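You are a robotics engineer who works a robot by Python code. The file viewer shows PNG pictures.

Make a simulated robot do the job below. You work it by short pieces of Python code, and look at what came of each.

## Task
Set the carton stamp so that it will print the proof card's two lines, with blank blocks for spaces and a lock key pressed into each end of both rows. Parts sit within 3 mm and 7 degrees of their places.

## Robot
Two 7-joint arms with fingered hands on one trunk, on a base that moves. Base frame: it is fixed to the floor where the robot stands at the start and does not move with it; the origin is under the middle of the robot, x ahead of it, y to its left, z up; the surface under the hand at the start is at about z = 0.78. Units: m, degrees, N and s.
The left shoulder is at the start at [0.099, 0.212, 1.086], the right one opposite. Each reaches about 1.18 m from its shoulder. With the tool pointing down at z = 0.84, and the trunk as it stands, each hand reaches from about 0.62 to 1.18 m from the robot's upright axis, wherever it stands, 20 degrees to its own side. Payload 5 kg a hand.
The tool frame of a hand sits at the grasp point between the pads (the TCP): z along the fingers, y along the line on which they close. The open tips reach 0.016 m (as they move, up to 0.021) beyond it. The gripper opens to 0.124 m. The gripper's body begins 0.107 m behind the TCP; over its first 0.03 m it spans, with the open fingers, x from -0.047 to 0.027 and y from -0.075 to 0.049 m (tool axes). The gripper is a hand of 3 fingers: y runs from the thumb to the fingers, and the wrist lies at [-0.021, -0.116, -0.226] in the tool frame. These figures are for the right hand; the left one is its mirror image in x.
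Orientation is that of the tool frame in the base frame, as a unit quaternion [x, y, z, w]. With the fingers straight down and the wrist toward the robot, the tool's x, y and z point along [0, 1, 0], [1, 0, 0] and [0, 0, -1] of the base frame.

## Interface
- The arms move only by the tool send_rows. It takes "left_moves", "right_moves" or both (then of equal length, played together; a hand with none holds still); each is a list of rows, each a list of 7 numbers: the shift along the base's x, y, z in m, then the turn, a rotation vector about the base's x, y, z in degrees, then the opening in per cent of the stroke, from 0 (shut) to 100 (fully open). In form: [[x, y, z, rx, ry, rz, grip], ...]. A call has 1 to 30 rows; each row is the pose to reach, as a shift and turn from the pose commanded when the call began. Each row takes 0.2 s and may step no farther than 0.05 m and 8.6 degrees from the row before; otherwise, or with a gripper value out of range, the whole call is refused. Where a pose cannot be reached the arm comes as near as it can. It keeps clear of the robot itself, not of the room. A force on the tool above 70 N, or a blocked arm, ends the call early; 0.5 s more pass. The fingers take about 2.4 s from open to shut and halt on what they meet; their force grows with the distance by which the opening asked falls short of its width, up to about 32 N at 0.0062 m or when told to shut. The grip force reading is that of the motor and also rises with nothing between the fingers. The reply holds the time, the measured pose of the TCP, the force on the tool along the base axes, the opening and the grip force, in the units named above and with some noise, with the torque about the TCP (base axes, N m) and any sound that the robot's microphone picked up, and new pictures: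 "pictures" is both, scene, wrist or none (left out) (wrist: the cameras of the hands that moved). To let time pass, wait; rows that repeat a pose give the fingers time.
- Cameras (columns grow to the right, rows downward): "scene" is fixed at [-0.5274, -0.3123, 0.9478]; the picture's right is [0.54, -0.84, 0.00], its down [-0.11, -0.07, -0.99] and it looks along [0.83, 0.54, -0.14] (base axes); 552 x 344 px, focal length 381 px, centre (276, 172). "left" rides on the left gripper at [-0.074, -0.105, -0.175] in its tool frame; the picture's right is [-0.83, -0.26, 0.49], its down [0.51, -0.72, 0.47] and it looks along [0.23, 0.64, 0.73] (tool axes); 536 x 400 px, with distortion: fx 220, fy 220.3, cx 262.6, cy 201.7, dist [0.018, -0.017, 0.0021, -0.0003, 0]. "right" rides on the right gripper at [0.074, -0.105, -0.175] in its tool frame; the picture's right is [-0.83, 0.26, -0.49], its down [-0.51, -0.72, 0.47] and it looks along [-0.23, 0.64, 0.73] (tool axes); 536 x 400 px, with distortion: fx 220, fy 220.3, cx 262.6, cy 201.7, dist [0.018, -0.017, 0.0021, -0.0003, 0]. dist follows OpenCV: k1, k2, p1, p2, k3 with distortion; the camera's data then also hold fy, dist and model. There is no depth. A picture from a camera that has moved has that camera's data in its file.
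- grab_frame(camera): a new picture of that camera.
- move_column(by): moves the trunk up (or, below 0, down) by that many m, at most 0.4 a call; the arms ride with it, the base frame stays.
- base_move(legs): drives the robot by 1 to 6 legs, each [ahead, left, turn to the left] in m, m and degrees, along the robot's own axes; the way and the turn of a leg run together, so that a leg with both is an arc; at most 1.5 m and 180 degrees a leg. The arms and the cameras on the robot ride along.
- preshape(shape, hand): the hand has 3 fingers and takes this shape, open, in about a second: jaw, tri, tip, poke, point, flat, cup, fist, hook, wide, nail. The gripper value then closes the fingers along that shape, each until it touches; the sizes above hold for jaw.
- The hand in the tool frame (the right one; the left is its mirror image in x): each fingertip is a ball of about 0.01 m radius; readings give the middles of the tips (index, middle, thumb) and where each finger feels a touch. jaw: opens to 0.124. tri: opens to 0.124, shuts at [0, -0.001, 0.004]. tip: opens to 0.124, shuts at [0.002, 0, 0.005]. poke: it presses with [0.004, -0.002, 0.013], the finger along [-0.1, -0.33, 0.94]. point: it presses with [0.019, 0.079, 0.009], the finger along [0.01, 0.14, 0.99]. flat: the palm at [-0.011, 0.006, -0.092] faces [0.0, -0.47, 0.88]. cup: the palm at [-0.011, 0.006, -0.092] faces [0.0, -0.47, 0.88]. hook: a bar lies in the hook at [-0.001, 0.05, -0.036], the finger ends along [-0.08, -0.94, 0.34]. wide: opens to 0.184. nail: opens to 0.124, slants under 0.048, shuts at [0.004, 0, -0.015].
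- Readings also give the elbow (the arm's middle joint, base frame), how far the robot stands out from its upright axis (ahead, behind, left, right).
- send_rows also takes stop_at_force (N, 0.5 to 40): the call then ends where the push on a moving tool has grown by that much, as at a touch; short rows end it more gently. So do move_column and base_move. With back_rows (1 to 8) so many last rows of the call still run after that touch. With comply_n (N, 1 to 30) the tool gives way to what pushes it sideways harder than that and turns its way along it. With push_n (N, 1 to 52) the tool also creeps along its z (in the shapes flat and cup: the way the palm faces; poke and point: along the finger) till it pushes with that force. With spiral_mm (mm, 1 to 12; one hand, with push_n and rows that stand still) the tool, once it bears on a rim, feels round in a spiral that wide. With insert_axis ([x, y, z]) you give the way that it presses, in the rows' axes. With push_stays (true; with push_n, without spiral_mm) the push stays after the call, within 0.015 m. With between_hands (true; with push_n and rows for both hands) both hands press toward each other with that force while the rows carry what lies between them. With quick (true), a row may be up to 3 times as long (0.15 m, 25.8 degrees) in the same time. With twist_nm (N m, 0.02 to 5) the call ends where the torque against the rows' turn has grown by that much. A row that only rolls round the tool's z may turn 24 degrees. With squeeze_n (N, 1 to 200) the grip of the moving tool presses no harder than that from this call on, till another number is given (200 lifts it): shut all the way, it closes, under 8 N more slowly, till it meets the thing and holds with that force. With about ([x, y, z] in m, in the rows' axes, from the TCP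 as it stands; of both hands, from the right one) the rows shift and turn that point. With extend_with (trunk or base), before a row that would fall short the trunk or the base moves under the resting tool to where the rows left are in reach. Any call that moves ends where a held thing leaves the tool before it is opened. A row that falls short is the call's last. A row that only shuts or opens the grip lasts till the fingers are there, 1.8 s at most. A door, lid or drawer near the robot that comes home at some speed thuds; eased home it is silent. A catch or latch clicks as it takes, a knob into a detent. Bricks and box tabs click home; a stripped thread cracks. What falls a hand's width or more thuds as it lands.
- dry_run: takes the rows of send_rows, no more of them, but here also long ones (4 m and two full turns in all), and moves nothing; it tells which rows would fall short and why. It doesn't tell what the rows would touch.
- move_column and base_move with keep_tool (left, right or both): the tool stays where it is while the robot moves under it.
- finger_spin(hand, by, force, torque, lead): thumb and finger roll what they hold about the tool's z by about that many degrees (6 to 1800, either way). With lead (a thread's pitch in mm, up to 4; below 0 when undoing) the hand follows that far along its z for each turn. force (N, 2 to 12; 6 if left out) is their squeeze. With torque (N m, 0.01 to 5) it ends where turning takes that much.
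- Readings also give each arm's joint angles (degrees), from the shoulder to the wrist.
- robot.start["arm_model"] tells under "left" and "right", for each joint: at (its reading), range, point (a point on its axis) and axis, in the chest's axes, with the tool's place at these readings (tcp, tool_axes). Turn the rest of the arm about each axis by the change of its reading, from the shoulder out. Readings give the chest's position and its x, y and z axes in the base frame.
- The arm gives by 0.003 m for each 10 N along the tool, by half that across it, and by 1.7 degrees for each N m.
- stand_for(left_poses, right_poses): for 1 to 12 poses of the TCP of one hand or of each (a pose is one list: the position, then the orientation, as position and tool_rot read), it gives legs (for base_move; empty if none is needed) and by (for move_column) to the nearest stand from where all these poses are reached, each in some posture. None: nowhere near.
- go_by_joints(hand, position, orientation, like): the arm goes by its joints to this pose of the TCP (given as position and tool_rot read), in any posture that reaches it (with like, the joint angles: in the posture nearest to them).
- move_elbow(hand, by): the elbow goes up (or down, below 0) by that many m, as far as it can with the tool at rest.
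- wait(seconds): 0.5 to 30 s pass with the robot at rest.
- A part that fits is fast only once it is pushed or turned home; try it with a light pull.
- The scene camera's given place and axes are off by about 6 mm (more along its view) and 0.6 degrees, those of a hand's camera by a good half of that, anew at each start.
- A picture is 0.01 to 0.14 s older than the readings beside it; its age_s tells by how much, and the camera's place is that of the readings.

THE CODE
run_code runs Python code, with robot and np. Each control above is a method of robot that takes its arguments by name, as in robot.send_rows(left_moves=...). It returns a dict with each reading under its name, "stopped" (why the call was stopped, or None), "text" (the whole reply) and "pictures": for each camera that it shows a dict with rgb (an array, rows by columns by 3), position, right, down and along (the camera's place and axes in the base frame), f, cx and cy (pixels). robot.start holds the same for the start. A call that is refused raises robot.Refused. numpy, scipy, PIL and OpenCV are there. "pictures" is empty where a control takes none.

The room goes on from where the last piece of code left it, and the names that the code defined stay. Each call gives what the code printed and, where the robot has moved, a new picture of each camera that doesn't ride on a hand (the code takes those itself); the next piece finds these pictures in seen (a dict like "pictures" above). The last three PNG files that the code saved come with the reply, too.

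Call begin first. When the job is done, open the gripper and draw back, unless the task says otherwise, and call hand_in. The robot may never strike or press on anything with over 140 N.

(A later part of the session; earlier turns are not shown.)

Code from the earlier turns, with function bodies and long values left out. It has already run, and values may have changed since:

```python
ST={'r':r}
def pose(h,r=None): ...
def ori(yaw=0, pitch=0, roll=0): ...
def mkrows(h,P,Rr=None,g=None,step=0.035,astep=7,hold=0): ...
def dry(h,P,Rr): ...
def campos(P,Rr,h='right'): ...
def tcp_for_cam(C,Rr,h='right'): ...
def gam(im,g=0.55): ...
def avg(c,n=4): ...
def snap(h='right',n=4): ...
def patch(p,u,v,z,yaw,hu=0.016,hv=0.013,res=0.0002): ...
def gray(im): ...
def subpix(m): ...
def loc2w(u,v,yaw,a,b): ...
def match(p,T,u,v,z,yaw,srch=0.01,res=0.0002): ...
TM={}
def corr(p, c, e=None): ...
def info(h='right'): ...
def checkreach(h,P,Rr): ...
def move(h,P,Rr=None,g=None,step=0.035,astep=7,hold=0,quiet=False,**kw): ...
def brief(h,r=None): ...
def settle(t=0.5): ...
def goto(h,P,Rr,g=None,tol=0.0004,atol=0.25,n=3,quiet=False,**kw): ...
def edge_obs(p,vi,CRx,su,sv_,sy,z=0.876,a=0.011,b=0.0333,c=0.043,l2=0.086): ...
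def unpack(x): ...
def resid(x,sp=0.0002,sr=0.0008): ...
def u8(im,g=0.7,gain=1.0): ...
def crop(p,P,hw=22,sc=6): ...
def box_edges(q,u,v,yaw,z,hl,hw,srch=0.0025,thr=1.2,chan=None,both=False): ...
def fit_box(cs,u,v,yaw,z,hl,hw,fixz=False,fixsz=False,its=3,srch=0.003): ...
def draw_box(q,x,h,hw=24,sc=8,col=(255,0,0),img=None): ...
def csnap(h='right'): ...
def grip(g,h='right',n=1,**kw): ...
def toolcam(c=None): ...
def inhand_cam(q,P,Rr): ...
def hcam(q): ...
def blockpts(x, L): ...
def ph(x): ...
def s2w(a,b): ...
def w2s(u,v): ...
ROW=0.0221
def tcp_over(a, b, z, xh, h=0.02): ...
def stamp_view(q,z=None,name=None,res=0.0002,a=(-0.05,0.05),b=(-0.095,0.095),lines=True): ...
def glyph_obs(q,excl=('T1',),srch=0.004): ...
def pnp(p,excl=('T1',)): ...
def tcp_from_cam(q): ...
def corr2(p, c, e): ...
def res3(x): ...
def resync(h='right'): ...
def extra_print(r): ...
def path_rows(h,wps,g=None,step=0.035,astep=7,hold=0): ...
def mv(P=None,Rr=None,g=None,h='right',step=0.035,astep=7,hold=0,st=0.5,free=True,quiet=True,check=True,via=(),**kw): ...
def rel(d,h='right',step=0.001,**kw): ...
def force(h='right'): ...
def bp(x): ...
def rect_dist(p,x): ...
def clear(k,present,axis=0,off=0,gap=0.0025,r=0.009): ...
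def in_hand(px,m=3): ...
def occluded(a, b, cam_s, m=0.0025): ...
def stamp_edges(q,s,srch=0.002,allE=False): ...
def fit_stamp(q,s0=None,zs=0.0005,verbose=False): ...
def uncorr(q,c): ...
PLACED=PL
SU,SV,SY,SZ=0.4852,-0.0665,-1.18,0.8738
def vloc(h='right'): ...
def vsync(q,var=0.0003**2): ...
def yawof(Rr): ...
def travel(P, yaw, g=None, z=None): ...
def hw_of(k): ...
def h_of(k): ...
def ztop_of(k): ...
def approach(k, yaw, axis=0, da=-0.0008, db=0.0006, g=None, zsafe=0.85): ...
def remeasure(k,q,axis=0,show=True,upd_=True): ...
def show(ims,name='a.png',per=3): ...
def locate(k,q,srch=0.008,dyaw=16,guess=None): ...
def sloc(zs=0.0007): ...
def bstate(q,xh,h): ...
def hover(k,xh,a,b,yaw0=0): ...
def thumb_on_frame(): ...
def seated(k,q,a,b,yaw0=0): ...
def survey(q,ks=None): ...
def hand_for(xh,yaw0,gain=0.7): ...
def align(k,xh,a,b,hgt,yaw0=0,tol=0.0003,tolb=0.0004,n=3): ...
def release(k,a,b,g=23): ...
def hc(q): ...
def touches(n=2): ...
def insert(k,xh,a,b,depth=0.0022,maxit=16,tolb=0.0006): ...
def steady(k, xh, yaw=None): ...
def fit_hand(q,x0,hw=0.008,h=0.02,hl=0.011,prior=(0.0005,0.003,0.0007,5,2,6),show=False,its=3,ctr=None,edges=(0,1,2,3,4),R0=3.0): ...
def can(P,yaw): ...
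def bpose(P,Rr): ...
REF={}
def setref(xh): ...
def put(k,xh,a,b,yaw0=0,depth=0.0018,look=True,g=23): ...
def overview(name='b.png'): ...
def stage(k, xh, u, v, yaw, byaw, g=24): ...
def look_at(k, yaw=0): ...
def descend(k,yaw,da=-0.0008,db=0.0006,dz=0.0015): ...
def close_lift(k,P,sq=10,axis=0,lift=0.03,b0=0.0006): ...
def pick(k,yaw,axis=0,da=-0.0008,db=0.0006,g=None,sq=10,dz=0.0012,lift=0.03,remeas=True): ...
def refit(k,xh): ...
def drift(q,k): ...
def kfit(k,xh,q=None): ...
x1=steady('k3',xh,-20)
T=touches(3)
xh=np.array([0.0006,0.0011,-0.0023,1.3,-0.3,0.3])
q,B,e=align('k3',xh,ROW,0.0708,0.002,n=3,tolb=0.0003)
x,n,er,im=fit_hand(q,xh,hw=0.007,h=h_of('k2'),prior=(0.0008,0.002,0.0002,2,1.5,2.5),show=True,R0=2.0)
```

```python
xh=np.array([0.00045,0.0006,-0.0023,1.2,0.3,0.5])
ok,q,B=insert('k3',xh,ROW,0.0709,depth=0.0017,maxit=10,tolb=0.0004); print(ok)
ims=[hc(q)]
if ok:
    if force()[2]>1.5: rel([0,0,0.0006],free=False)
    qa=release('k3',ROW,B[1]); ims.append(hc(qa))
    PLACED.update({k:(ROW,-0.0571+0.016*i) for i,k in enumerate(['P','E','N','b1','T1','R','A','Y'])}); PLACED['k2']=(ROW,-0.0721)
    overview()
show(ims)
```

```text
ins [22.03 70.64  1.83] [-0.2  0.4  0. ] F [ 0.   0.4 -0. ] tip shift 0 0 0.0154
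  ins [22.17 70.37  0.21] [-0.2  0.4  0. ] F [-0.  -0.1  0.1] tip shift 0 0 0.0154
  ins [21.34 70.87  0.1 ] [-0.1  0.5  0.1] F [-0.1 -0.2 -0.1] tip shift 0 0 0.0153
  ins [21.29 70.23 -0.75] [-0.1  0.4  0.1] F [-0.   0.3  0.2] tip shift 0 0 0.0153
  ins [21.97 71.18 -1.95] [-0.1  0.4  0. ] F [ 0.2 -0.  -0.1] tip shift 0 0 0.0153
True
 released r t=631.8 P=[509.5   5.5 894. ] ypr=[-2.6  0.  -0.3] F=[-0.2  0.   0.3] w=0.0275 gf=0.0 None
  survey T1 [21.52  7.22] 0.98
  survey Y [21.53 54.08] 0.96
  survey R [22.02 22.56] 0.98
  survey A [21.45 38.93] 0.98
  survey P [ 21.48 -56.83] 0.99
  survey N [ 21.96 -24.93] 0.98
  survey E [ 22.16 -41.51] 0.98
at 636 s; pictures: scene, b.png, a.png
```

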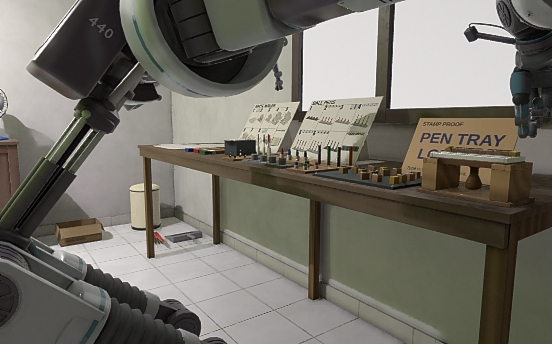

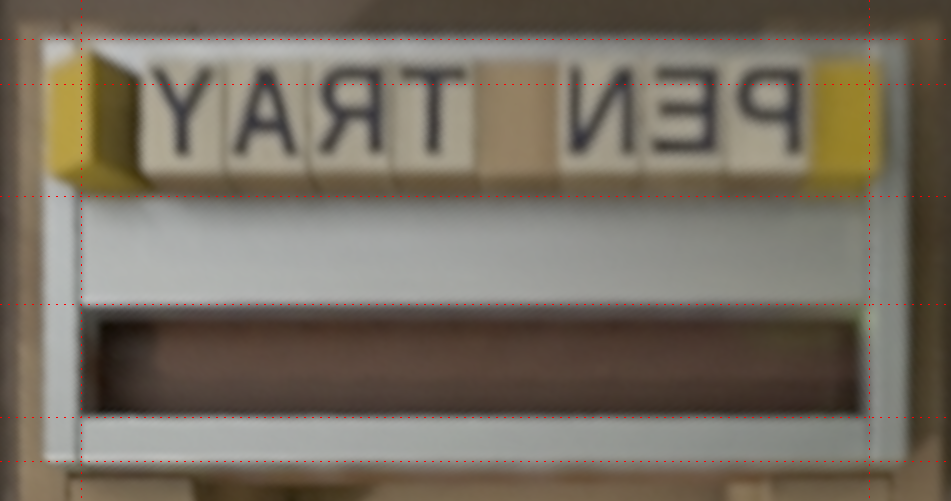

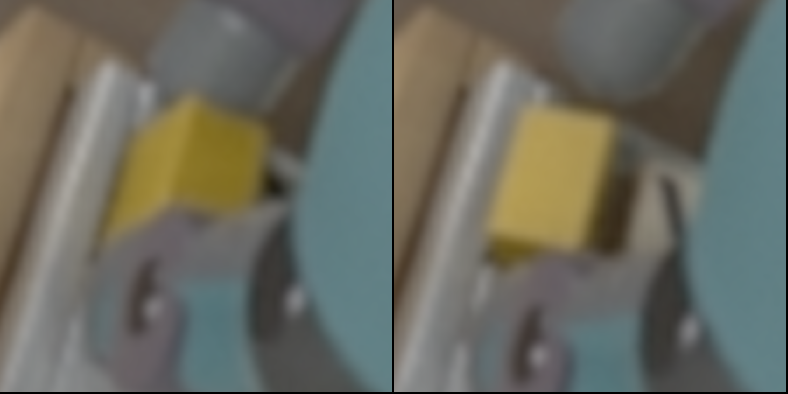

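```python
kc=np.array([*s2w(ROW,0.074),SZ+0.005])
travel([0.53,-0.07,0.925],0,z=0.93); qA=sloc()
travel([0.44,-0.05,0.915],-50,z=0.93); qB=sloc()
show([u8(crop(qA,kc,26,10)),u8(crop(qB,kc,26,10))]); print(qA['position'],qB['position'],kc)
stamp_view(qA,name='b.png',res=0.0001,a=(0,0.05),b=(0.035,0.10));
```

```text
[0.42279154 0.00542566 1.10349358] [0.42635306 0.08134934 1.09199695] [0.50881923 0.00702919 0.8788    ]
at 641 s; pictures: scene, a.png, b.png
```

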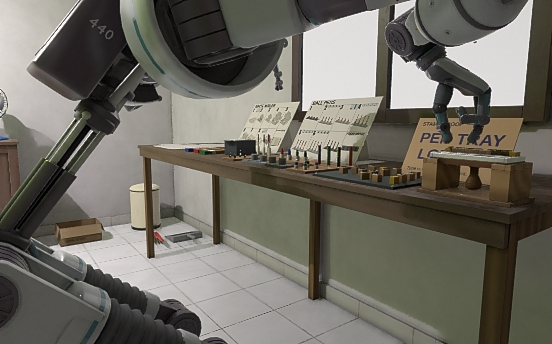

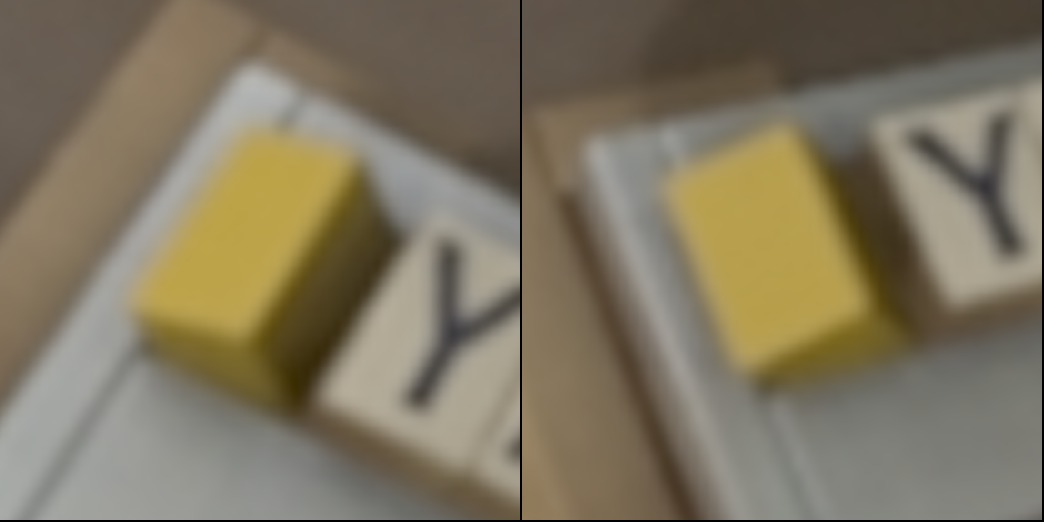

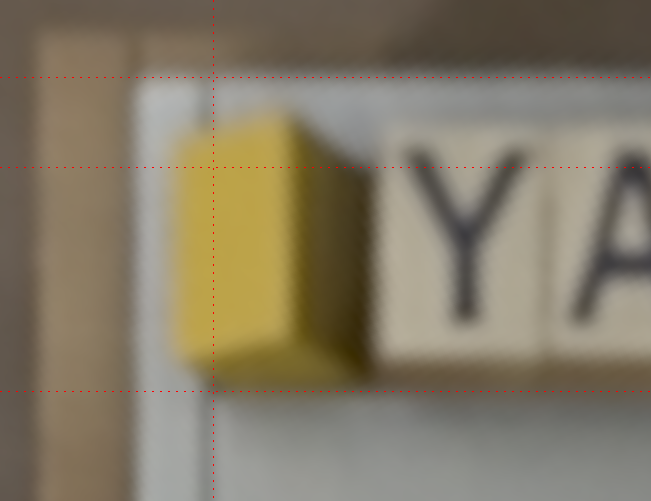

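```python
xh=pick('4',-21,g=22,dz=0.0012,db=0.0008)
x1=steady('4',xh,-20); setref(x1)
q,B,e=hover('4',x1,ROW,0.0945)
xh=drift(q,'4')
q,B,e=align('4',xh,ROW,0.0945,0.003,n=2)
show([hc(q),stamp_view(q,b=(0.0,0.11))],'b.png')
```

```text
4 hover [481.  210.9 833.9] [-20.6   0.1  -0.4] n 6
 seen 4 [482.1 212.8 -20.2] shift [-0.2  0.1  0.5] 28 0.31
 down err a,b,z [-0.48 -0.19 -0.92] yaw err -0.12 n 6 F [-0.1 -0.1 -0.1] None
 down err a,b,z [-0.45 -0.19  0.19] yaw err -0.1 n 6 F [ 0.1  0.  -0.1] None
 seen 4 [482.1 212.8 -20.6] shift [-0.1  0.1 -0.1] 28 0.19
 grip 0.016 10.0 [[0.0021, 0.0108, 0.0047], None, [-0.0007, -0.0113, 0.0041]] [[0.0034, 0.0179, 0.0049], [-0.0132, -0.0041, -0.0705], [-0.0005, -0.0194, 0.0033]]
 in hand [ 0.8  1.6 -1.3  2.1 -0.4  0. ] 27 0.17 w 0.016
 in hand [ 0.7  1.9 -1.2  0.8 -0.6  0.2] 26 0.14 0.0161
  align [23.02 93.99 20.03] [-0.1 -0.3  0.2] stamp dev [ 0.7 -1.5 -0.1  0.2]
  align [22.81 93.89 20.6 ] [-0.1 -0.3  0.3] stamp dev [ 0.8 -1.5 -0.1 -0.2]
  align [22.15 94.23 18.91] [-0.1 -0.4  0.2] stamp dev [ 0.3 -0.4 -0.   0.9]
  drift 0.24 0.52 0.0 0.96 0.016
  align [22.36 94.79 19.03] [-0.1 -0.4  0.2] stamp dev [ 0.4 -0.4 -0.   0.8]
  align [21.31 94.95  2.68] [-0.1 -0.3  0.2] stamp dev [-0.2  0.4  0.   0. ]
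  align [21.8  94.91  3.92] [-0.1 -0.4  0.2] stamp dev [ 0.5 -0.2 -0.   0.1]
at 661 s; pictures: scene, a.png, c.png, b.png
```

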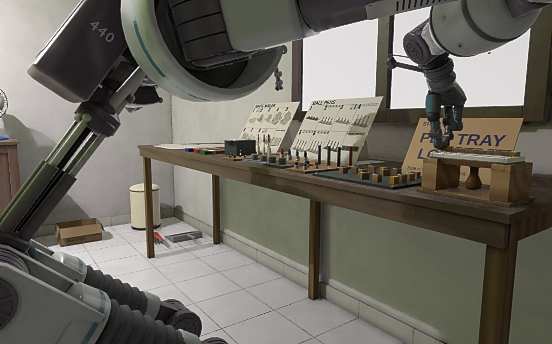

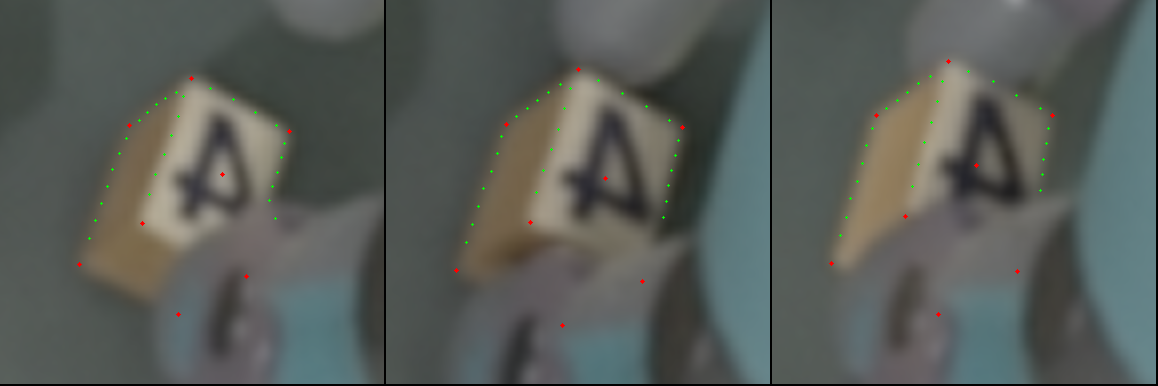

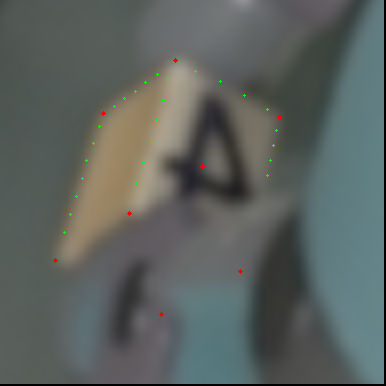

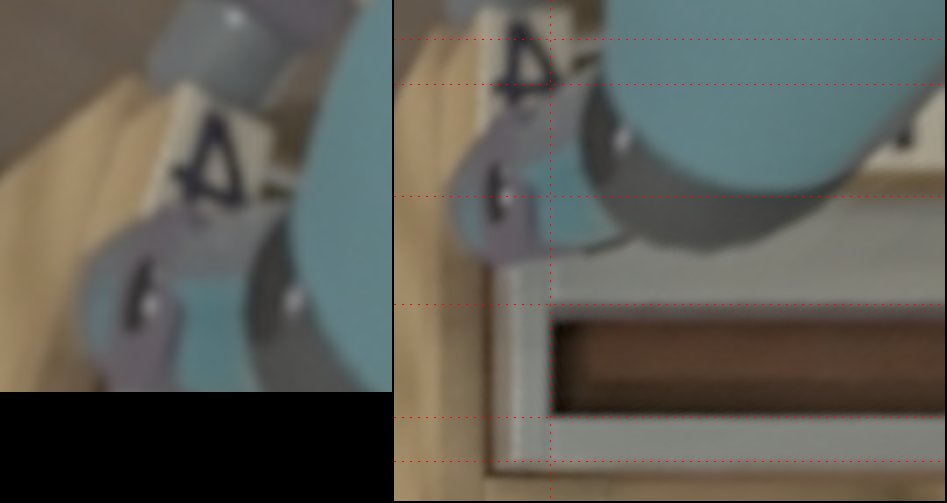

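```python
for i in range(10):
    d=max(-0.0025 if B[1]>0.092 else -0.0013,0.0852-B[1])
    rel([*loc2w(0,0,SY,0.5*(ROW-B[0]),d),0.5*(0.003-B[2])],step=0.0007,free=False)
    q=sloc(); B,e=bstate(q,xh,h_of('4')); print(np.round(B*1000,2),np.round(force(),1),ST['r']['right_width'])
    if B[1]<0.0858 or force()[1]>2.5: break
rel([0,0.004,0],free=False); rel([0,0.002,0.03],step=0.008)
travel([0.53,-0.07,0.935],0,z=0.935); qA=sloc()
show([u8(crop(qA,kc,26,10)),stamp_view(qA,res=0.0001,a=(0,0.05),b=(0.035,0.10))])
```

```text
[21.66 92.02  2.8 ] [ 0.  -0.2 -0.1] 0.017
[20.76 90.57  4.99] [ 0.7 -0.1  0.2] 0.017
[22.14 88.02  2.62] [-0.3  0.2  0.3] 0.017
[22.33 86.8   2.69] [-0.2 -0.2 -0.2] 0.017
[22.37 85.84  3.15] [-0.3  0.5  0.3] 0.0166
[22.34 85.9   3.27] [-0.1  0.7 -0.1] 0.0166
[21.72 84.96  3.43] [-0.3  0.8 -0.3] 0.0167
at 674 s; pictures: scene, a.png
```

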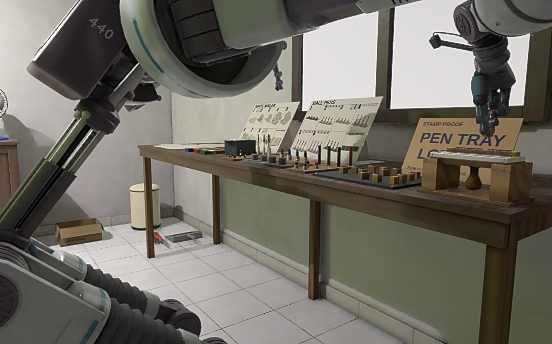

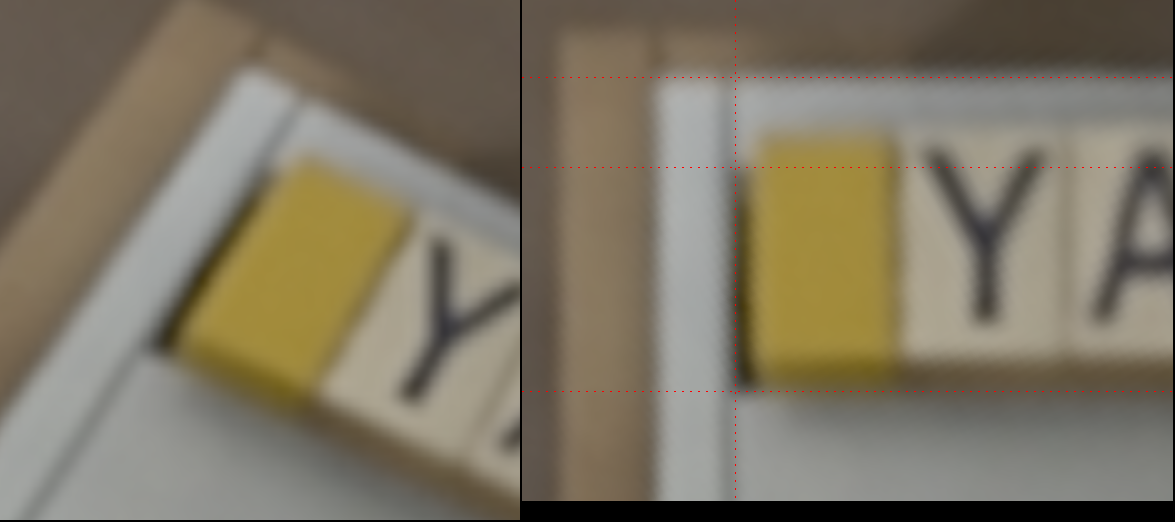

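```python
PLACED['k3']=(ROW,0.0699)
def release(k,a,b,g=22):
    grip(0,n=2,squeeze_n=3)
    grip(g,n=2); settle(); print(' released',brief('right'),ST['r'].get('right_touch'))
    PLACED[k]=(a,b)
    qa=sloc()
    rel([0,0,0.03],step=0.006,free=False)
    return qa
x1=steady('4',xh,-20)
put('4',x1,-ROW,0.0440,g=22)
```

```text
in hand [ 0.8  2.1 -1.2 -0.6 -0.9 -0. ] 25 0.13 0.0162
  align [-23.2   43.01  18.89] [-0.1 -1.1 -0.1] stamp dev [-0.   0.5 -0.  -0.4]
  align [-22.22  43.42  18.56] [ 0.4 -0.3 -0.2] stamp dev [ 0.9  0.1 -0.1  0.1]
  align [-21.67  44.16  19.53] [ 0.4 -0.4 -0.1] stamp dev [ 0.2 -0.  -0.1  0.2]
  drift 0.02 0.43 1.4 0.97 0.0153
  align [-21.66  44.55  19.58] [ 1.8 -0.4 -0.1] stamp dev [ 0.2 -0.  -0.1  0.2]
  align [-22.02  43.86   5.13] [ 0.  -0.2  0. ] stamp dev [ 0.1 -0.6 -0.1  1.3]
  align [-22.09  43.93   4.31] [-0.  -0.3  0. ] stamp dev [-0.2  0.6 -0.1  0.8]
  drift -0.19 0.37 3.4 0.96 0.0163
  ins [-22.31  43.83   4.35] [ 2.  -0.3  0. ] F [ 0.2  0.  -0.3] tip shift 0 0 0.0163
  ins [-21.43  43.3    2.51] [ 2.  -0.2 -0. ] F [-0.2 -0.5 -0.1] tip shift 0 0 0.0163
  ins [-22.18  43.82   1.26] [ 1.9 -0.1 -0. ] F [ 0.2  0.2 -0. ] tip shift 0 0 0.0163
  ins [-22.45  43.95   0.83] [ 1.9 -0.1 -0. ] F [ 0.1  0.2 -0.2] tip shift 0 0 0.0163
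  ins [-22.45  43.98  -0.13] [ 2.  -0.2  0. ] F [-0.1 -0.4 -0.2] tip shift 0 0 0.0163
  ins [-22.22  43.91  -1.55] [ 2.  -0.1  0. ] F [ 0.1 -0.1 -0. ] tip shift 0 0 0.0163
  ins [-22.47  43.95  -2.02] [ 2.  -0.1  0. ] F [-0.2 -0.  -0.1] tip shift 0 0 0.0163
 released r t=695.5 P=[464.3 -22.8 893. ] ypr=[-2.   0.7  0. ] F=[-0.6  0.  -0. ] w=0.0294 gf=0.0 [[0.0023, 0.034, 0.0043], None, None]
  survey T1 [21.5   7.24] 0.98
  survey Y [22.15 54.49] 0.95
  survey R [22.05 22.57] 0.99
  survey A [21.85 38.96] 0.98
  survey P [ 21.45 -56.81] 0.99
  survey N [ 21.95 -24.93] 0.98
  survey E [ 22.12 -41.53] 0.98
  survey 4 [-22.97  43.87] 0.97
at 699 s; pictures: scene, c.png, a.png, b.png
```

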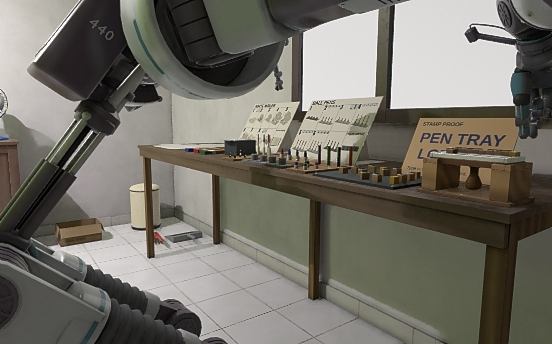

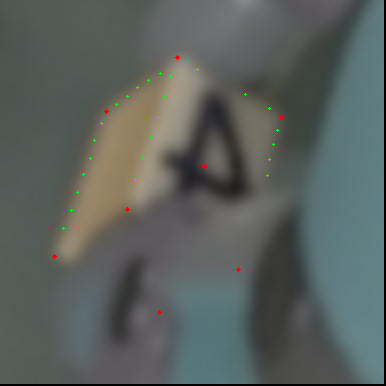

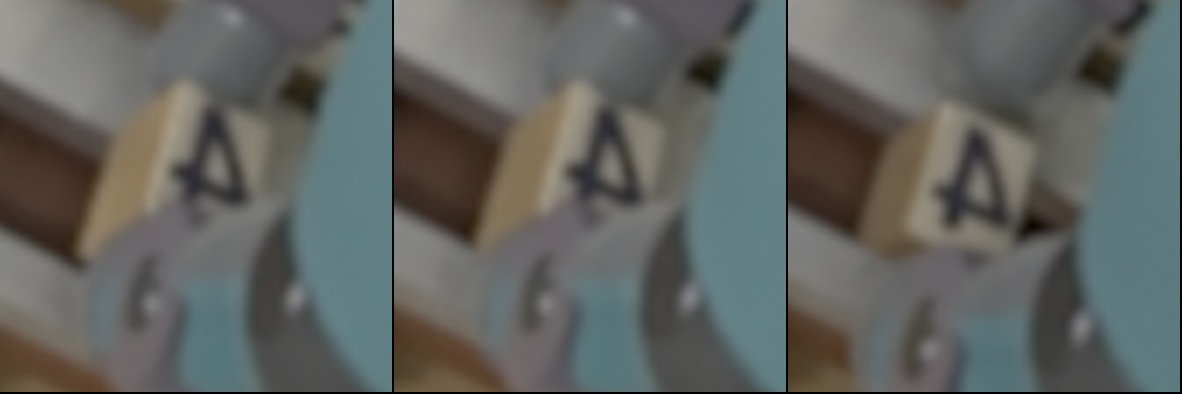

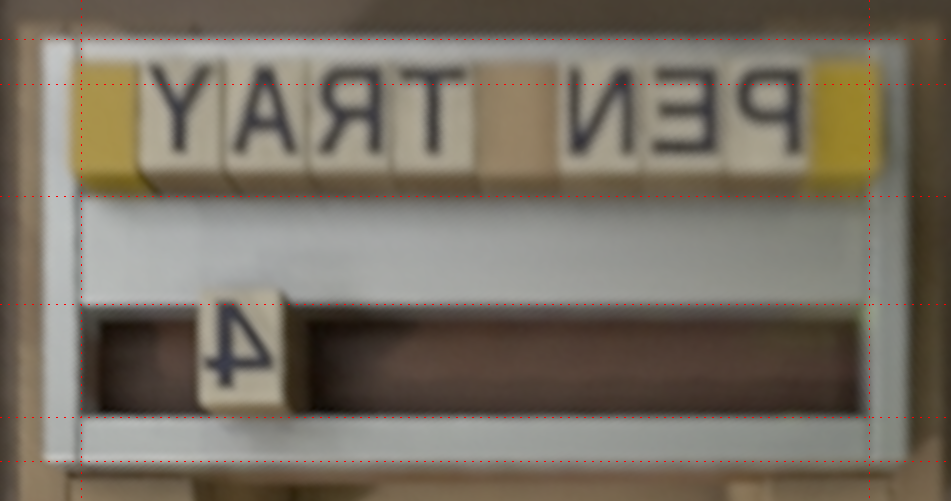

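```python
xh=pick('5',-4,g=19,dz=0.0012,db=-0.0020,da=-0.0004)
stage('5',xh,0.50,0.185,-180,xh[3])
im=look_at('5'); show([im],'b.png')
```

```text
5 hover [480.7 328.1 834. ] [-4.4  0.3 -0.2] n 3
 seen 5 [480.4 325.4 175.2] shift [ 0.1  0.5 -0.6] 25 0.22
 down err a,b,z [ 0.08 -0.98  0.63] yaw err 0.06 n 2 F [-0.   0.5 -0.1] None
 down err a,b,z [ 0.55 -0.36 -0.73] yaw err 0.13 n 2 F [-0.1  0.2  0.2] None
 seen 5 [481.2 325.  173.3] shift [ 0.9 -0.2 -2.2] 28 0.23
 grip 0.017 10.0 [[0.0014, 0.0102, 0.0049], None, [-0.0006, -0.0114, 0.0028]] [[0.0025, 0.0171, 0.005], [-0.0122, -0.0032, -0.0701], [0.0007, -0.0195, 0.0026]]
 in hand [-0.2 -1.7 -0.4  0.1 -1.4  1.6] 27 0.43 w 0.0169
 set down r t=724.6 P=[499.7 183.6 808.8] ypr=[-180.     0.     0.2] F=[0.4 0.5 2.4] w=0.017 gf=10.2
  open None
 located 5 [500.  186.5   1.5] 0.96 n 7
at 736 s; pictures: scene, a.png, b.png
```

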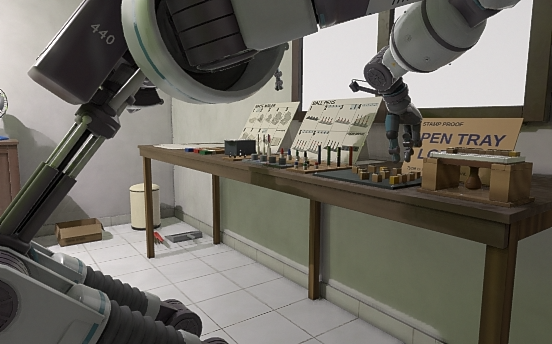

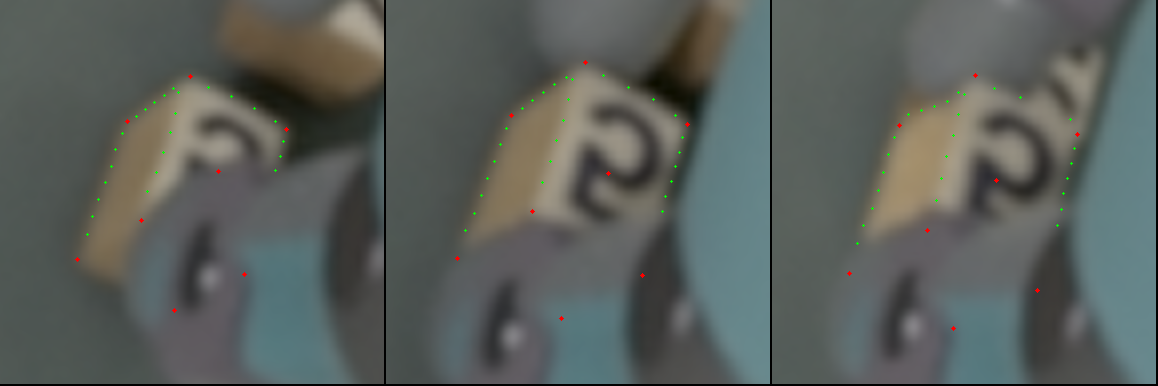

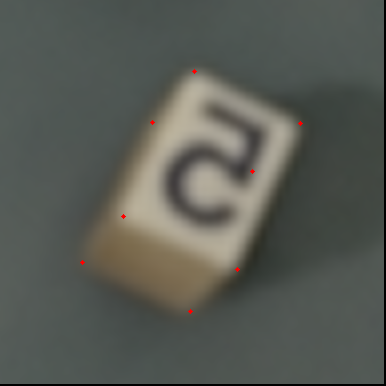

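```python
def combine(xh,x1):
    x=x1.copy(); x[3]=0.6*x1[3]+0.4*xh[3]; x[4:]=(x1[4:]+xh[4:])/2; return x
def drift(q,k):
    xh=REF['xh']
    if k not in TM: return xh
    z=xh[2]+0.001; a0=xh[0]+0.0025
    T=gray(patch(hcam(REF['q']),a0,xh[1],z,0,0.006,0.0065)); ys=np.arange(-8,8.1,1.0)
    sc=[match(hcam(q),T,a0,xh[1],z,y,0.003) for y in ys]; j=int(np.argmax([s[2] for s in sc])); u,v,s=sc[j]; dy=ys[j]
    if 0<j<len(ys)-1: dy+=0.5*(sc[j-1][2]-sc[j+1][2])/(sc[j-1][2]-2*s+sc[j+1][2])
    x=xh.copy()
    if s>0.8: x[0]+=u-a0; x[1]+=v-xh[1]-0.0025*np.sin(np.radians(dy)); x[3]+=0.6*dy
    print('  drift',round((u-a0)*1000,2),round((v-xh[1])*1000,2),round(dy,1),round(s,2),ST['r']['right_width']); return x
def sane(x): 
    if abs(x[0])>0.003 or abs(x[1]-0.001)>0.003 or abs(x[3])>5 or abs(x[4])>4 or abs(x[5])>3.5: raise Exception('odd grip %s'%ph(x))
    return x
xh=pick('5',0,g=22,db=0.0006)
x1=steady('5',xh,-20)
put('5',sane(combine(xh,x1)),-ROW,0.0260,g=21)
```

```text
5 hover [500.6 185.4 831.6] [1.1 0.1 0.5] n 7
 seen 5 [499.7 186.9   0.6] shift [-0.2  0.3 -0.9] 27 0.18
 down err a,b,z [ 0.18  0.23 -0.64] yaw err 0.09 n 7 F [ 0.1 -0.1  0.1] None
 down err a,b,z [ 0.98 -0.38  0.53] yaw err 0.05 n 7 F [-0.5 -0.1  0. ] None
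 seen 5 [4.999e+02 1.868e+02 1.000e-01] shift [ 0.   0.1 -0.9] 28 0.23
 grip 0.017 9.9 [[0.002, 0.0099, 0.0048], None, [0.0004, -0.0117, 0.0025]] [[0.002, 0.0171, 0.0051], [-0.0127, -0.0036, -0.0704], [-0.0003, -0.0212, 0.0026]]
 in hand [-0.4  1.  -1.7  0.5 -0.6  0.2] 28 0.25 w 0.017
 in hand [-0.5  1.7 -1.6  0.2 -1.2  0.2] 26 0.19 0.0165
  align [-24.62  25.74  19.64] [ 0.1 -0.8  0.1] stamp dev [0.6 0.7 0.2 0.2]
  align [-22.02  25.5   18.87] [ 0.1 -0.8  0.1] stamp dev [-0.3 -0.2  0.2  0.1]
  align [-22.08  26.55  21.46] [ 0.  -0.7  0.1] stamp dev [ 1.9 -1.2  0.2  0.2]
  drift 0.13 0.38 1.3 0.96 0.0165
  align [-21.95  26.86  21.46] [ 0.8 -0.7  0.1] stamp dev [ 1.9 -1.2  0.2  0.2]
  align [-21.65  26.1    2.87] [-0.  -0.3  0.4] stamp dev [-0.  -0.5  0.   0.5]
  align [-22.77  25.39   5.01] [ 0.  -0.4  0.4] stamp dev [ 0.6  1.1 -0.   0.2]
  drift 0.13 0.37 1.1 0.96 0.0165
  ins [-22.78  25.4    5.02] [-0.1 -0.4  0.4] F [-0.4  0.  -0.1] tip shift 0 0 0.0165
  ins [-20.88  25.69   1.95] [-0.  -0.3  0.4] F [-0.2  0.2  0.1] tip shift 0 0 0.0165
  ins [-21.96  26.34   1.31] [-0.1 -0.4  0.4] F [0.2 0.2 0.2] tip shift 0 0 0.0165
  ins [-22.51  25.53   0.23] [-0.1 -0.3  0.4] F [-0.2 -0.3 -0.1] tip shift 0 0 0.0165
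  ins [-22.    25.26  -0.3 ] [-0.  -0.4  0.4] F [ 0.1 -0.   0.3] tip shift 0 0 0.0165
  ins [-21.81  26.11  -1.05] [-0.1 -0.3  0.4] F [-0.9  0.4 -0.1] tip shift 0 0 0.0165
  ins [-21.87  26.12  -1.99] [-0.  -0.4  0.5] F [-0.3 -0.3  0. ] tip shift 0 0 0.0165
 released r t=766.5 P=[466.6 -40.5 894.3] ypr=[-2.3  0.3  0.4] F=[-1.7  0.2  1. ] w=0.026 gf=0.0 [[0.0021, 0.0327, 0.0058], None, None]
  survey T1 [21.58  7.31] 0.98
  survey Y [22.16 54.57] 0.96
  survey R [22.44 22.86] 0.98
  survey A [21.57 39.32] 0.98
  survey P [ 21.56 -56.85] 0.99
  survey N [ 22.09 -24.88] 0.98
  survey E [ 22.2  -41.52] 0.97
  survey 4 [-23.09  43.92] 0.96
  survey 5 [-22.03  26.56] 0.96
at 771 s; pictures: scene, c.png, a.png, b.png
```

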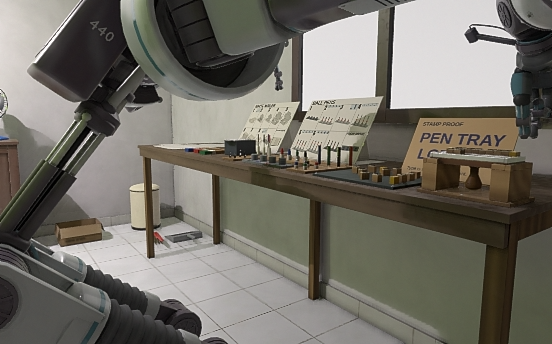

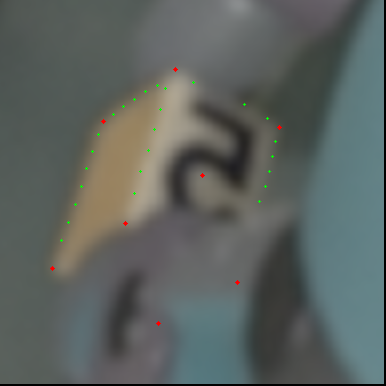

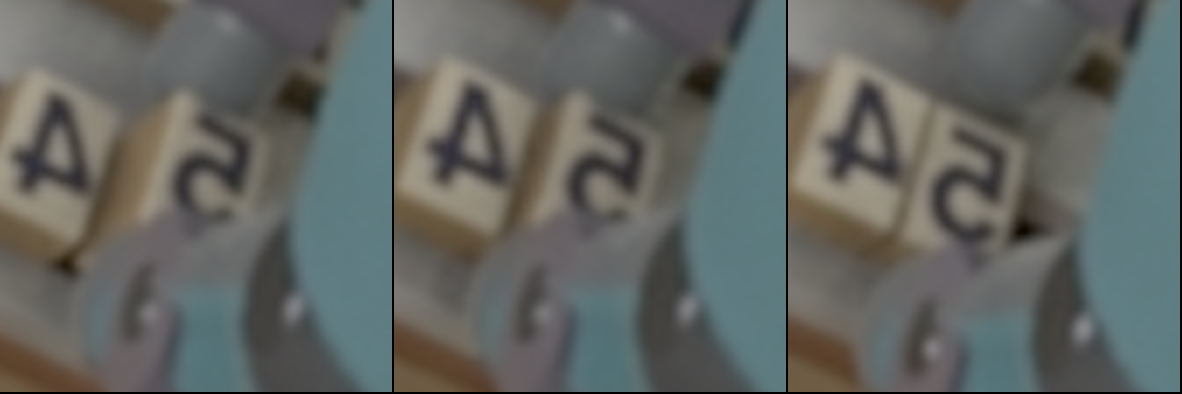

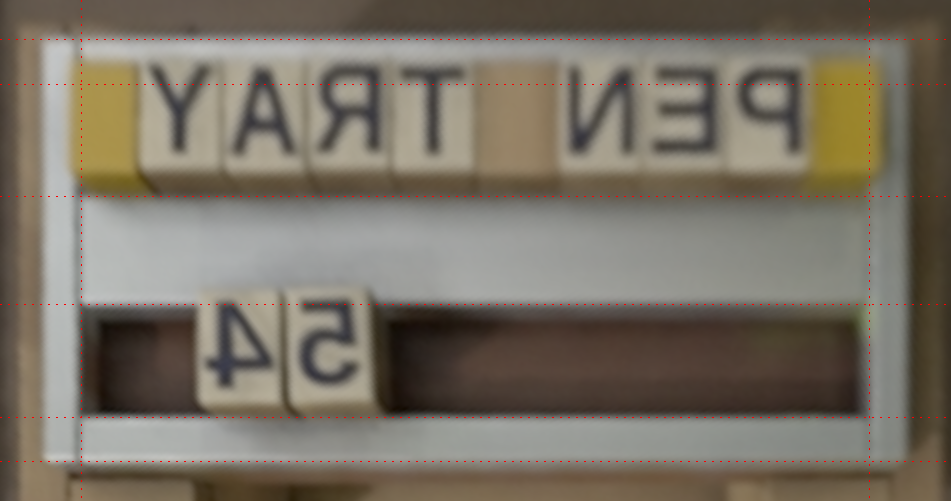

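```python
def release(k,a,b,g=21):
    grip(0,n=2,squeeze_n=3)
    grip(g,n=2)
    if a<0: rel([-0.0013,0,0],free=False)
    else: settle()
    print(' released',brief('right'),ST['r'].get('right_touch'))
    PLACED[k]=(a,b)
    qa=sloc()
    rel([0,0,0.03],step=0.006,free=False)
    return qa
xh=pick('2',-103,g=21,dz=0.0012)
stage('2',xh,0.50,0.185,-180,xh[3])
im=look_at('2'); show([im],'b.png')
xh=pick('2',0,g=22,db=0.0006)
x1=steady('2',xh,-20)
```

```text
2 hover [430.7 162.  833.5] [-102.6    0.2   -0.5] n 5
 seen 2 [432.4 161.2  77.8] shift [-0.  -0.2  0.4] 27 0.19
 down err a,b,z [-1.16  0.81 -0.26] yaw err -0.18 n 5 F [-0.  -0.4 -0.4] None
 seen 2 [432.5 161.2  76.9] shift [ 0.1 -0.  -0.6] 28 0.16
 grip 0.0143 10.6 [[0.0022, 0.0095, 0.0061], None, [-0.0002, -0.0122, 0.0041]] [[0.0035, 0.0171, 0.006], [-0.0118, -0.0046, -0.068], [0.0001, -0.0196, 0.004]]
 in hand [-0.3 -0.1 -0.9  2.4  0.2  0.3] 27 0.23 w 0.0151
 set down r t=792.2 P=[500.9 185.1 809.3] ypr=[-179.8    0.     0.2] F=[ 0.2 -0.   2.1] w=0.0153 gf=9.5
  open None
 located 2 [502.1 186.    2.5] 0.97 n 6
2 hover [503.  185.5 833.6] [ 2.2 -0.1  0. ] n 6
 seen 2 [501.8 186.5   2.2] shift [-0.3  0.5 -0.3] 26 0.15
 down err a,b,z [ 0.73  0.13 -1.02] yaw err 0.33 n 5 F [-0.3  0.3  0.3] None
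 down err a,b,z [0.4  0.09 0.29] yaw err 0.3 n 5 F [ 0.1 -0.  -0.2] None
 seen 2 [501.8 186.4   2.1] shift [-0.2  0.2 -0.3] 28 0.17
 grip 0.0208 9.6 [[0.0021, 0.0122, 0.0046], None, [0.0005, -0.0103, 0.0028]] [[0.0024, 0.0191, 0.0052], [-0.0132, -0.0041, -0.0662], [-0.0001, -0.0197, 0.0029]]
 in hand [ 0.9  1.1 -1.4  0.5 -1.4 -0.2] 28 0.18 w 0.0208
 in hand [ 0.9  1.1 -1.3  0.3 -1.  -0.4] 28 0.17 0.0208
at 814 s; pictures: scene, b.png, a.png, c.png
```

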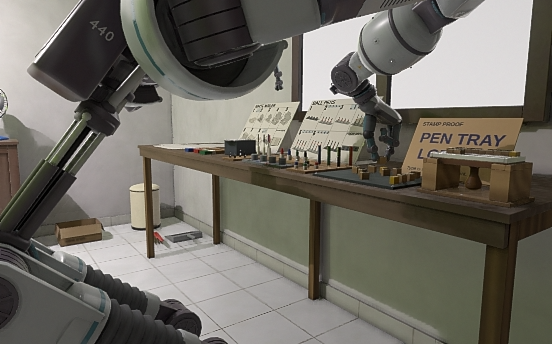

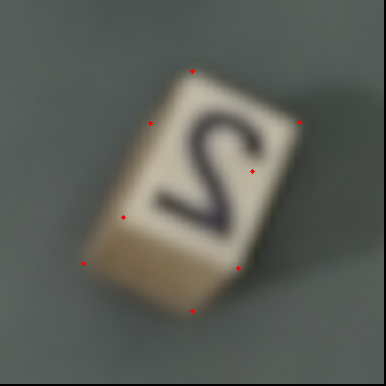

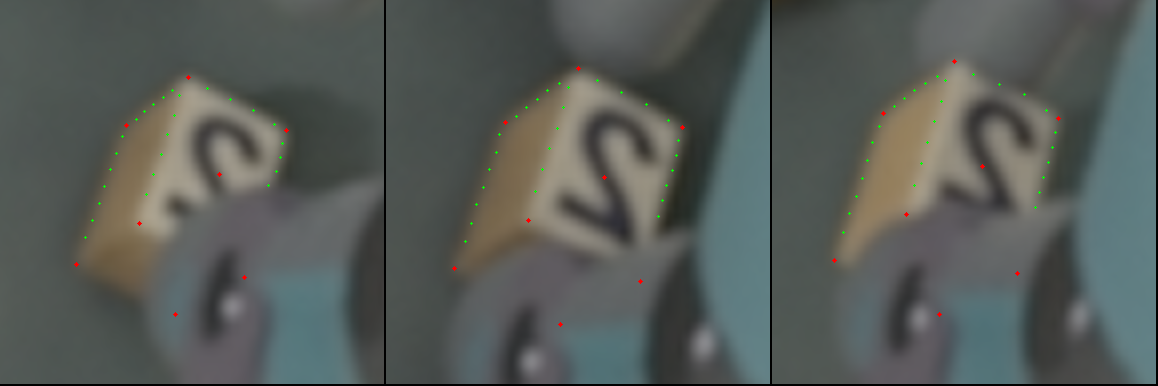

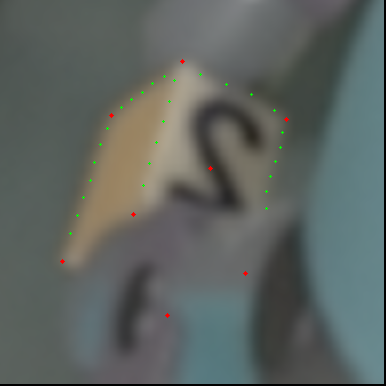

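```python
put('2',sane(combine(xh,x1)),-ROW,0.0087,g=21)
```

```text
align [-22.76   8.88  19.76] [-0.3 -1.3 -0.5] stamp dev [ 0.3 -0.6  0.1  0.1]
  align [-22.12   8.55  18.54] [ 0.3 -0.2  0.1] stamp dev [0.9 1.4 0.1 0.1]
  align [-22.77   8.52  21.9 ] [ 0.2 -0.2  0. ] stamp dev [ 1.1 -0.1  0.1  0.1]
  drift 0.2 0.47 0.8 0.95 0.0209
  align [-22.56   8.97  21.9 ] [ 0.7 -0.2  0. ] stamp dev [ 1.1 -0.1  0.1  0.1]
  align [-21.88   8.75   3.18] [ 0.2 -0.6 -0.2] stamp dev [ 1.1 -0.1  0.   0.1]
  drift 0.21 0.45 1.1 0.95 0.0209
  ins [-21.83   8.73   3.19] [ 0.4 -0.6 -0.2] F [-0.4  0.1 -0.4] tip shift 0 0 0.0209
  ins [-22.9    7.85   2.69] [ 0.4 -0.5 -0.2] F [-0.  -0.3 -0.2] tip shift 0 0 0.0209
  ins [-22.3    8.8    0.87] [ 0.4 -0.5 -0.4] F [ 0.2  0.1 -0.1] tip shift 0 0 0.0209
  ins [-22.07   8.79  -1.26] [ 0.4 -0.5 -0.2] F [-0.4 -0.2  0.1] tip shift 0 0 0.0209
  ins [-22.04   8.82  -1.26] [ 0.4 -0.5 -0.3] F [-0.5  0.4 -0.5] tip shift 0 0 0.0209
  ins [-21.69   8.83  -3.23] [ 0.5 -0.5 -0.3] F [-0.6 -0.1  0.2] tip shift 0 0 0.0193
 released r t=831.2 P=[464.  -56.3 894. ] ypr=[-1.9  0.5  0.1] F=[-0.1 -0.3 -0.2] w=0.0249 gf=0.1 None
  survey T1 [21.93  7.33] 0.99
  survey Y [22.16 54.53] 0.96
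  survey R [22.41 22.79] 0.99
  survey A [21.62 39.24] 0.98
  survey P [ 21.52 -56.86] 0.99
  survey N [ 21.99 -24.9 ] 0.98
  survey E [ 22.16 -41.55] 0.97
  survey 4 [-23.03  43.88] 0.97
  survey 5 [-22.04  26.65] 0.97
  survey 2 [-21.7   10.46] 0.98
at 835 s; pictures: scene, a.png, b.png
```

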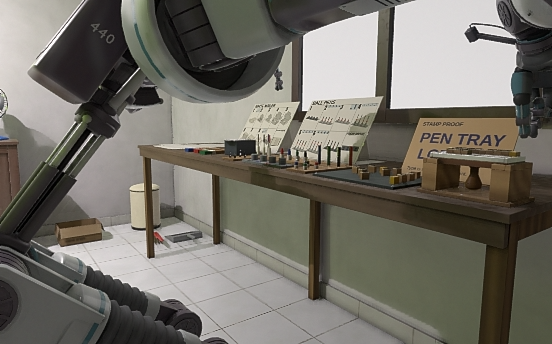

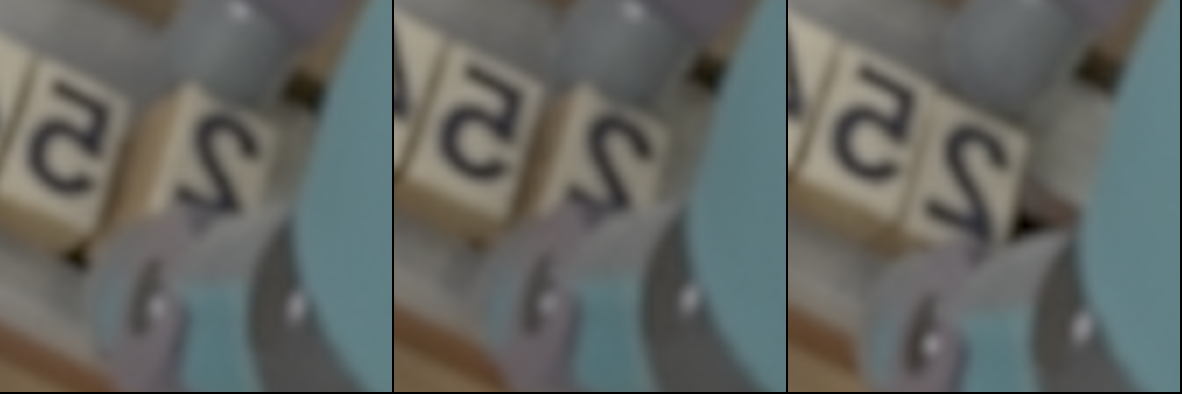

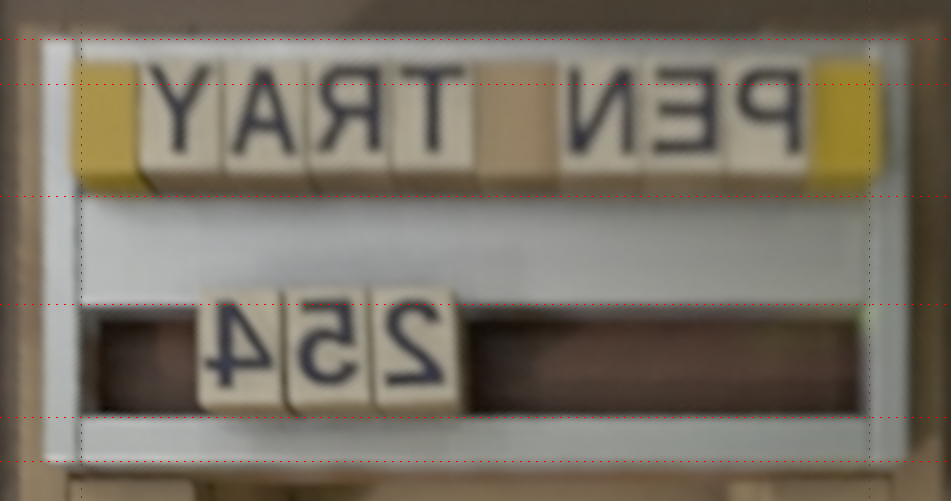

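```python
xh=pick('b2',-95,g=22,dz=0.002,db=0.0008)
x1=steady('b2',xh,-20)
put('b2',sane(combine(xh,x1)),-ROW,-0.0078,depth=0.0015,g=21)
```

```text
b2 hover [573.3 140.9 831.8] [-95.    0.4  -0.1] n 3
 seen b2 [576.1 138.6  84.4] shift [ 0.5 -0.  -0.3] 28 0.22
 down err a,b,z [0.36 1.08 0.29] yaw err -0.13 n 3 F [0.1 0.1 0.2] None
 down err a,b,z [0.34 1.07 0.28] yaw err -0.12 n 3 F [-0.2 -0.2  0. ] None
 seen b2 [576.2 138.6  84.6] shift [ 0.3  0.  -0. ] 28 0.11
 grip 0.0139 10.1 [[0.0021, 0.0107, 0.0057], None, [0.0001, -0.0122, 0.0039]] [[0.0032, 0.0172, 0.0058], [-0.0132, -0.0044, -0.0703], [0.0003, -0.0195, 0.0035]]
 in hand [-1.1  0.3 -2.4  1.7 -2.   1. ] 27 0.42 w 0.0144
 in hand [-1.1  0.2 -2.5  2.1 -0.8  2.6] 25 0.34 0.0144
  align [-23.35  -9.58  20.49] [ 0.1 -1.3  1.7] stamp dev [ 1.2 -0.4 -0.1  0. ]
  align [-22.36  -8.45  19.97] [ 0.1 -0.4  0.5] stamp dev [ 0.9 -1.2 -0.1  0. ]
  align [-22.5   -8.58  20.06] [ 0.1 -0.4  0.5] stamp dev [ 1.  -1.2 -0.1  0. ]
  align [-22.49  -8.59  20.07] [ 0.1 -0.4  0.5] stamp dev [ 1.  -1.2 -0.1  0. ]
  align [-22.74  -7.73   4.66] [ 0.1 -0.3  0.5] stamp dev [1.  0.1 0.1 0. ]
  align [-22.04  -8.31   3.96] [ 0.1 -0.4  0.4] stamp dev [ 1.2 -0.8 -0.1  0. ]
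  ins [-22.06  -8.32   3.94] [ 0.1 -0.4  0.4] F [ 0.  -0.2  0.2] tip shift 0 0 0.0144
  ins [-21.78  -8.36   1.35] [ 0.1 -0.3  0.5] F [-0.1  0.4 -0.2] tip shift 0 0 0.0144
  ins [-21.92  -8.43   0.72] [ 0.1 -0.4  0.5] F [-0.1  0.2 -0.1] tip shift 0 0 0.0144
  ins [-21.69  -8.39  -0.73] [ 0.2 -0.4  0.5] F [-0.6  0.1  0.7] tip shift 0 0 0.0144
  ins [-22.33  -8.43  -0.85] [ 0.1 -0.3  0.4] F [-0.7  0.   0.2] tip shift 0 0 0.0144
  ins [-22.55  -6.96  -1.31] [ 0.1 -0.4  0.5] F [-0.2  0.6  1.5] tip shift 1.4 0.5 0.0161
 released r t=869.4 P=[465.1 -72.9 893.6] ypr=[-3.2  0.8 -1.1] F=[ 0.2 -0.1 -0. ] w=0.0236 gf=0.0 None
  survey T1 [21.94  7.34] 0.98
  survey Y [22.08 54.51] 0.96
  survey R [22.41 22.78] 0.98
  survey A [21.56 39.29] 0.98
  survey P [ 21.54 -56.86] 0.99
  survey N [ 22.02 -24.91] 0.98
  survey E [ 22.17 -41.53] 0.98
  survey 4 [-23.04  43.85] 0.96
  survey 5 [-22.06  26.67] 0.97
  survey 2 [-21.71  10.54] 0.97
at 873 s; pictures: scene, c.png, a.png, b.png
```

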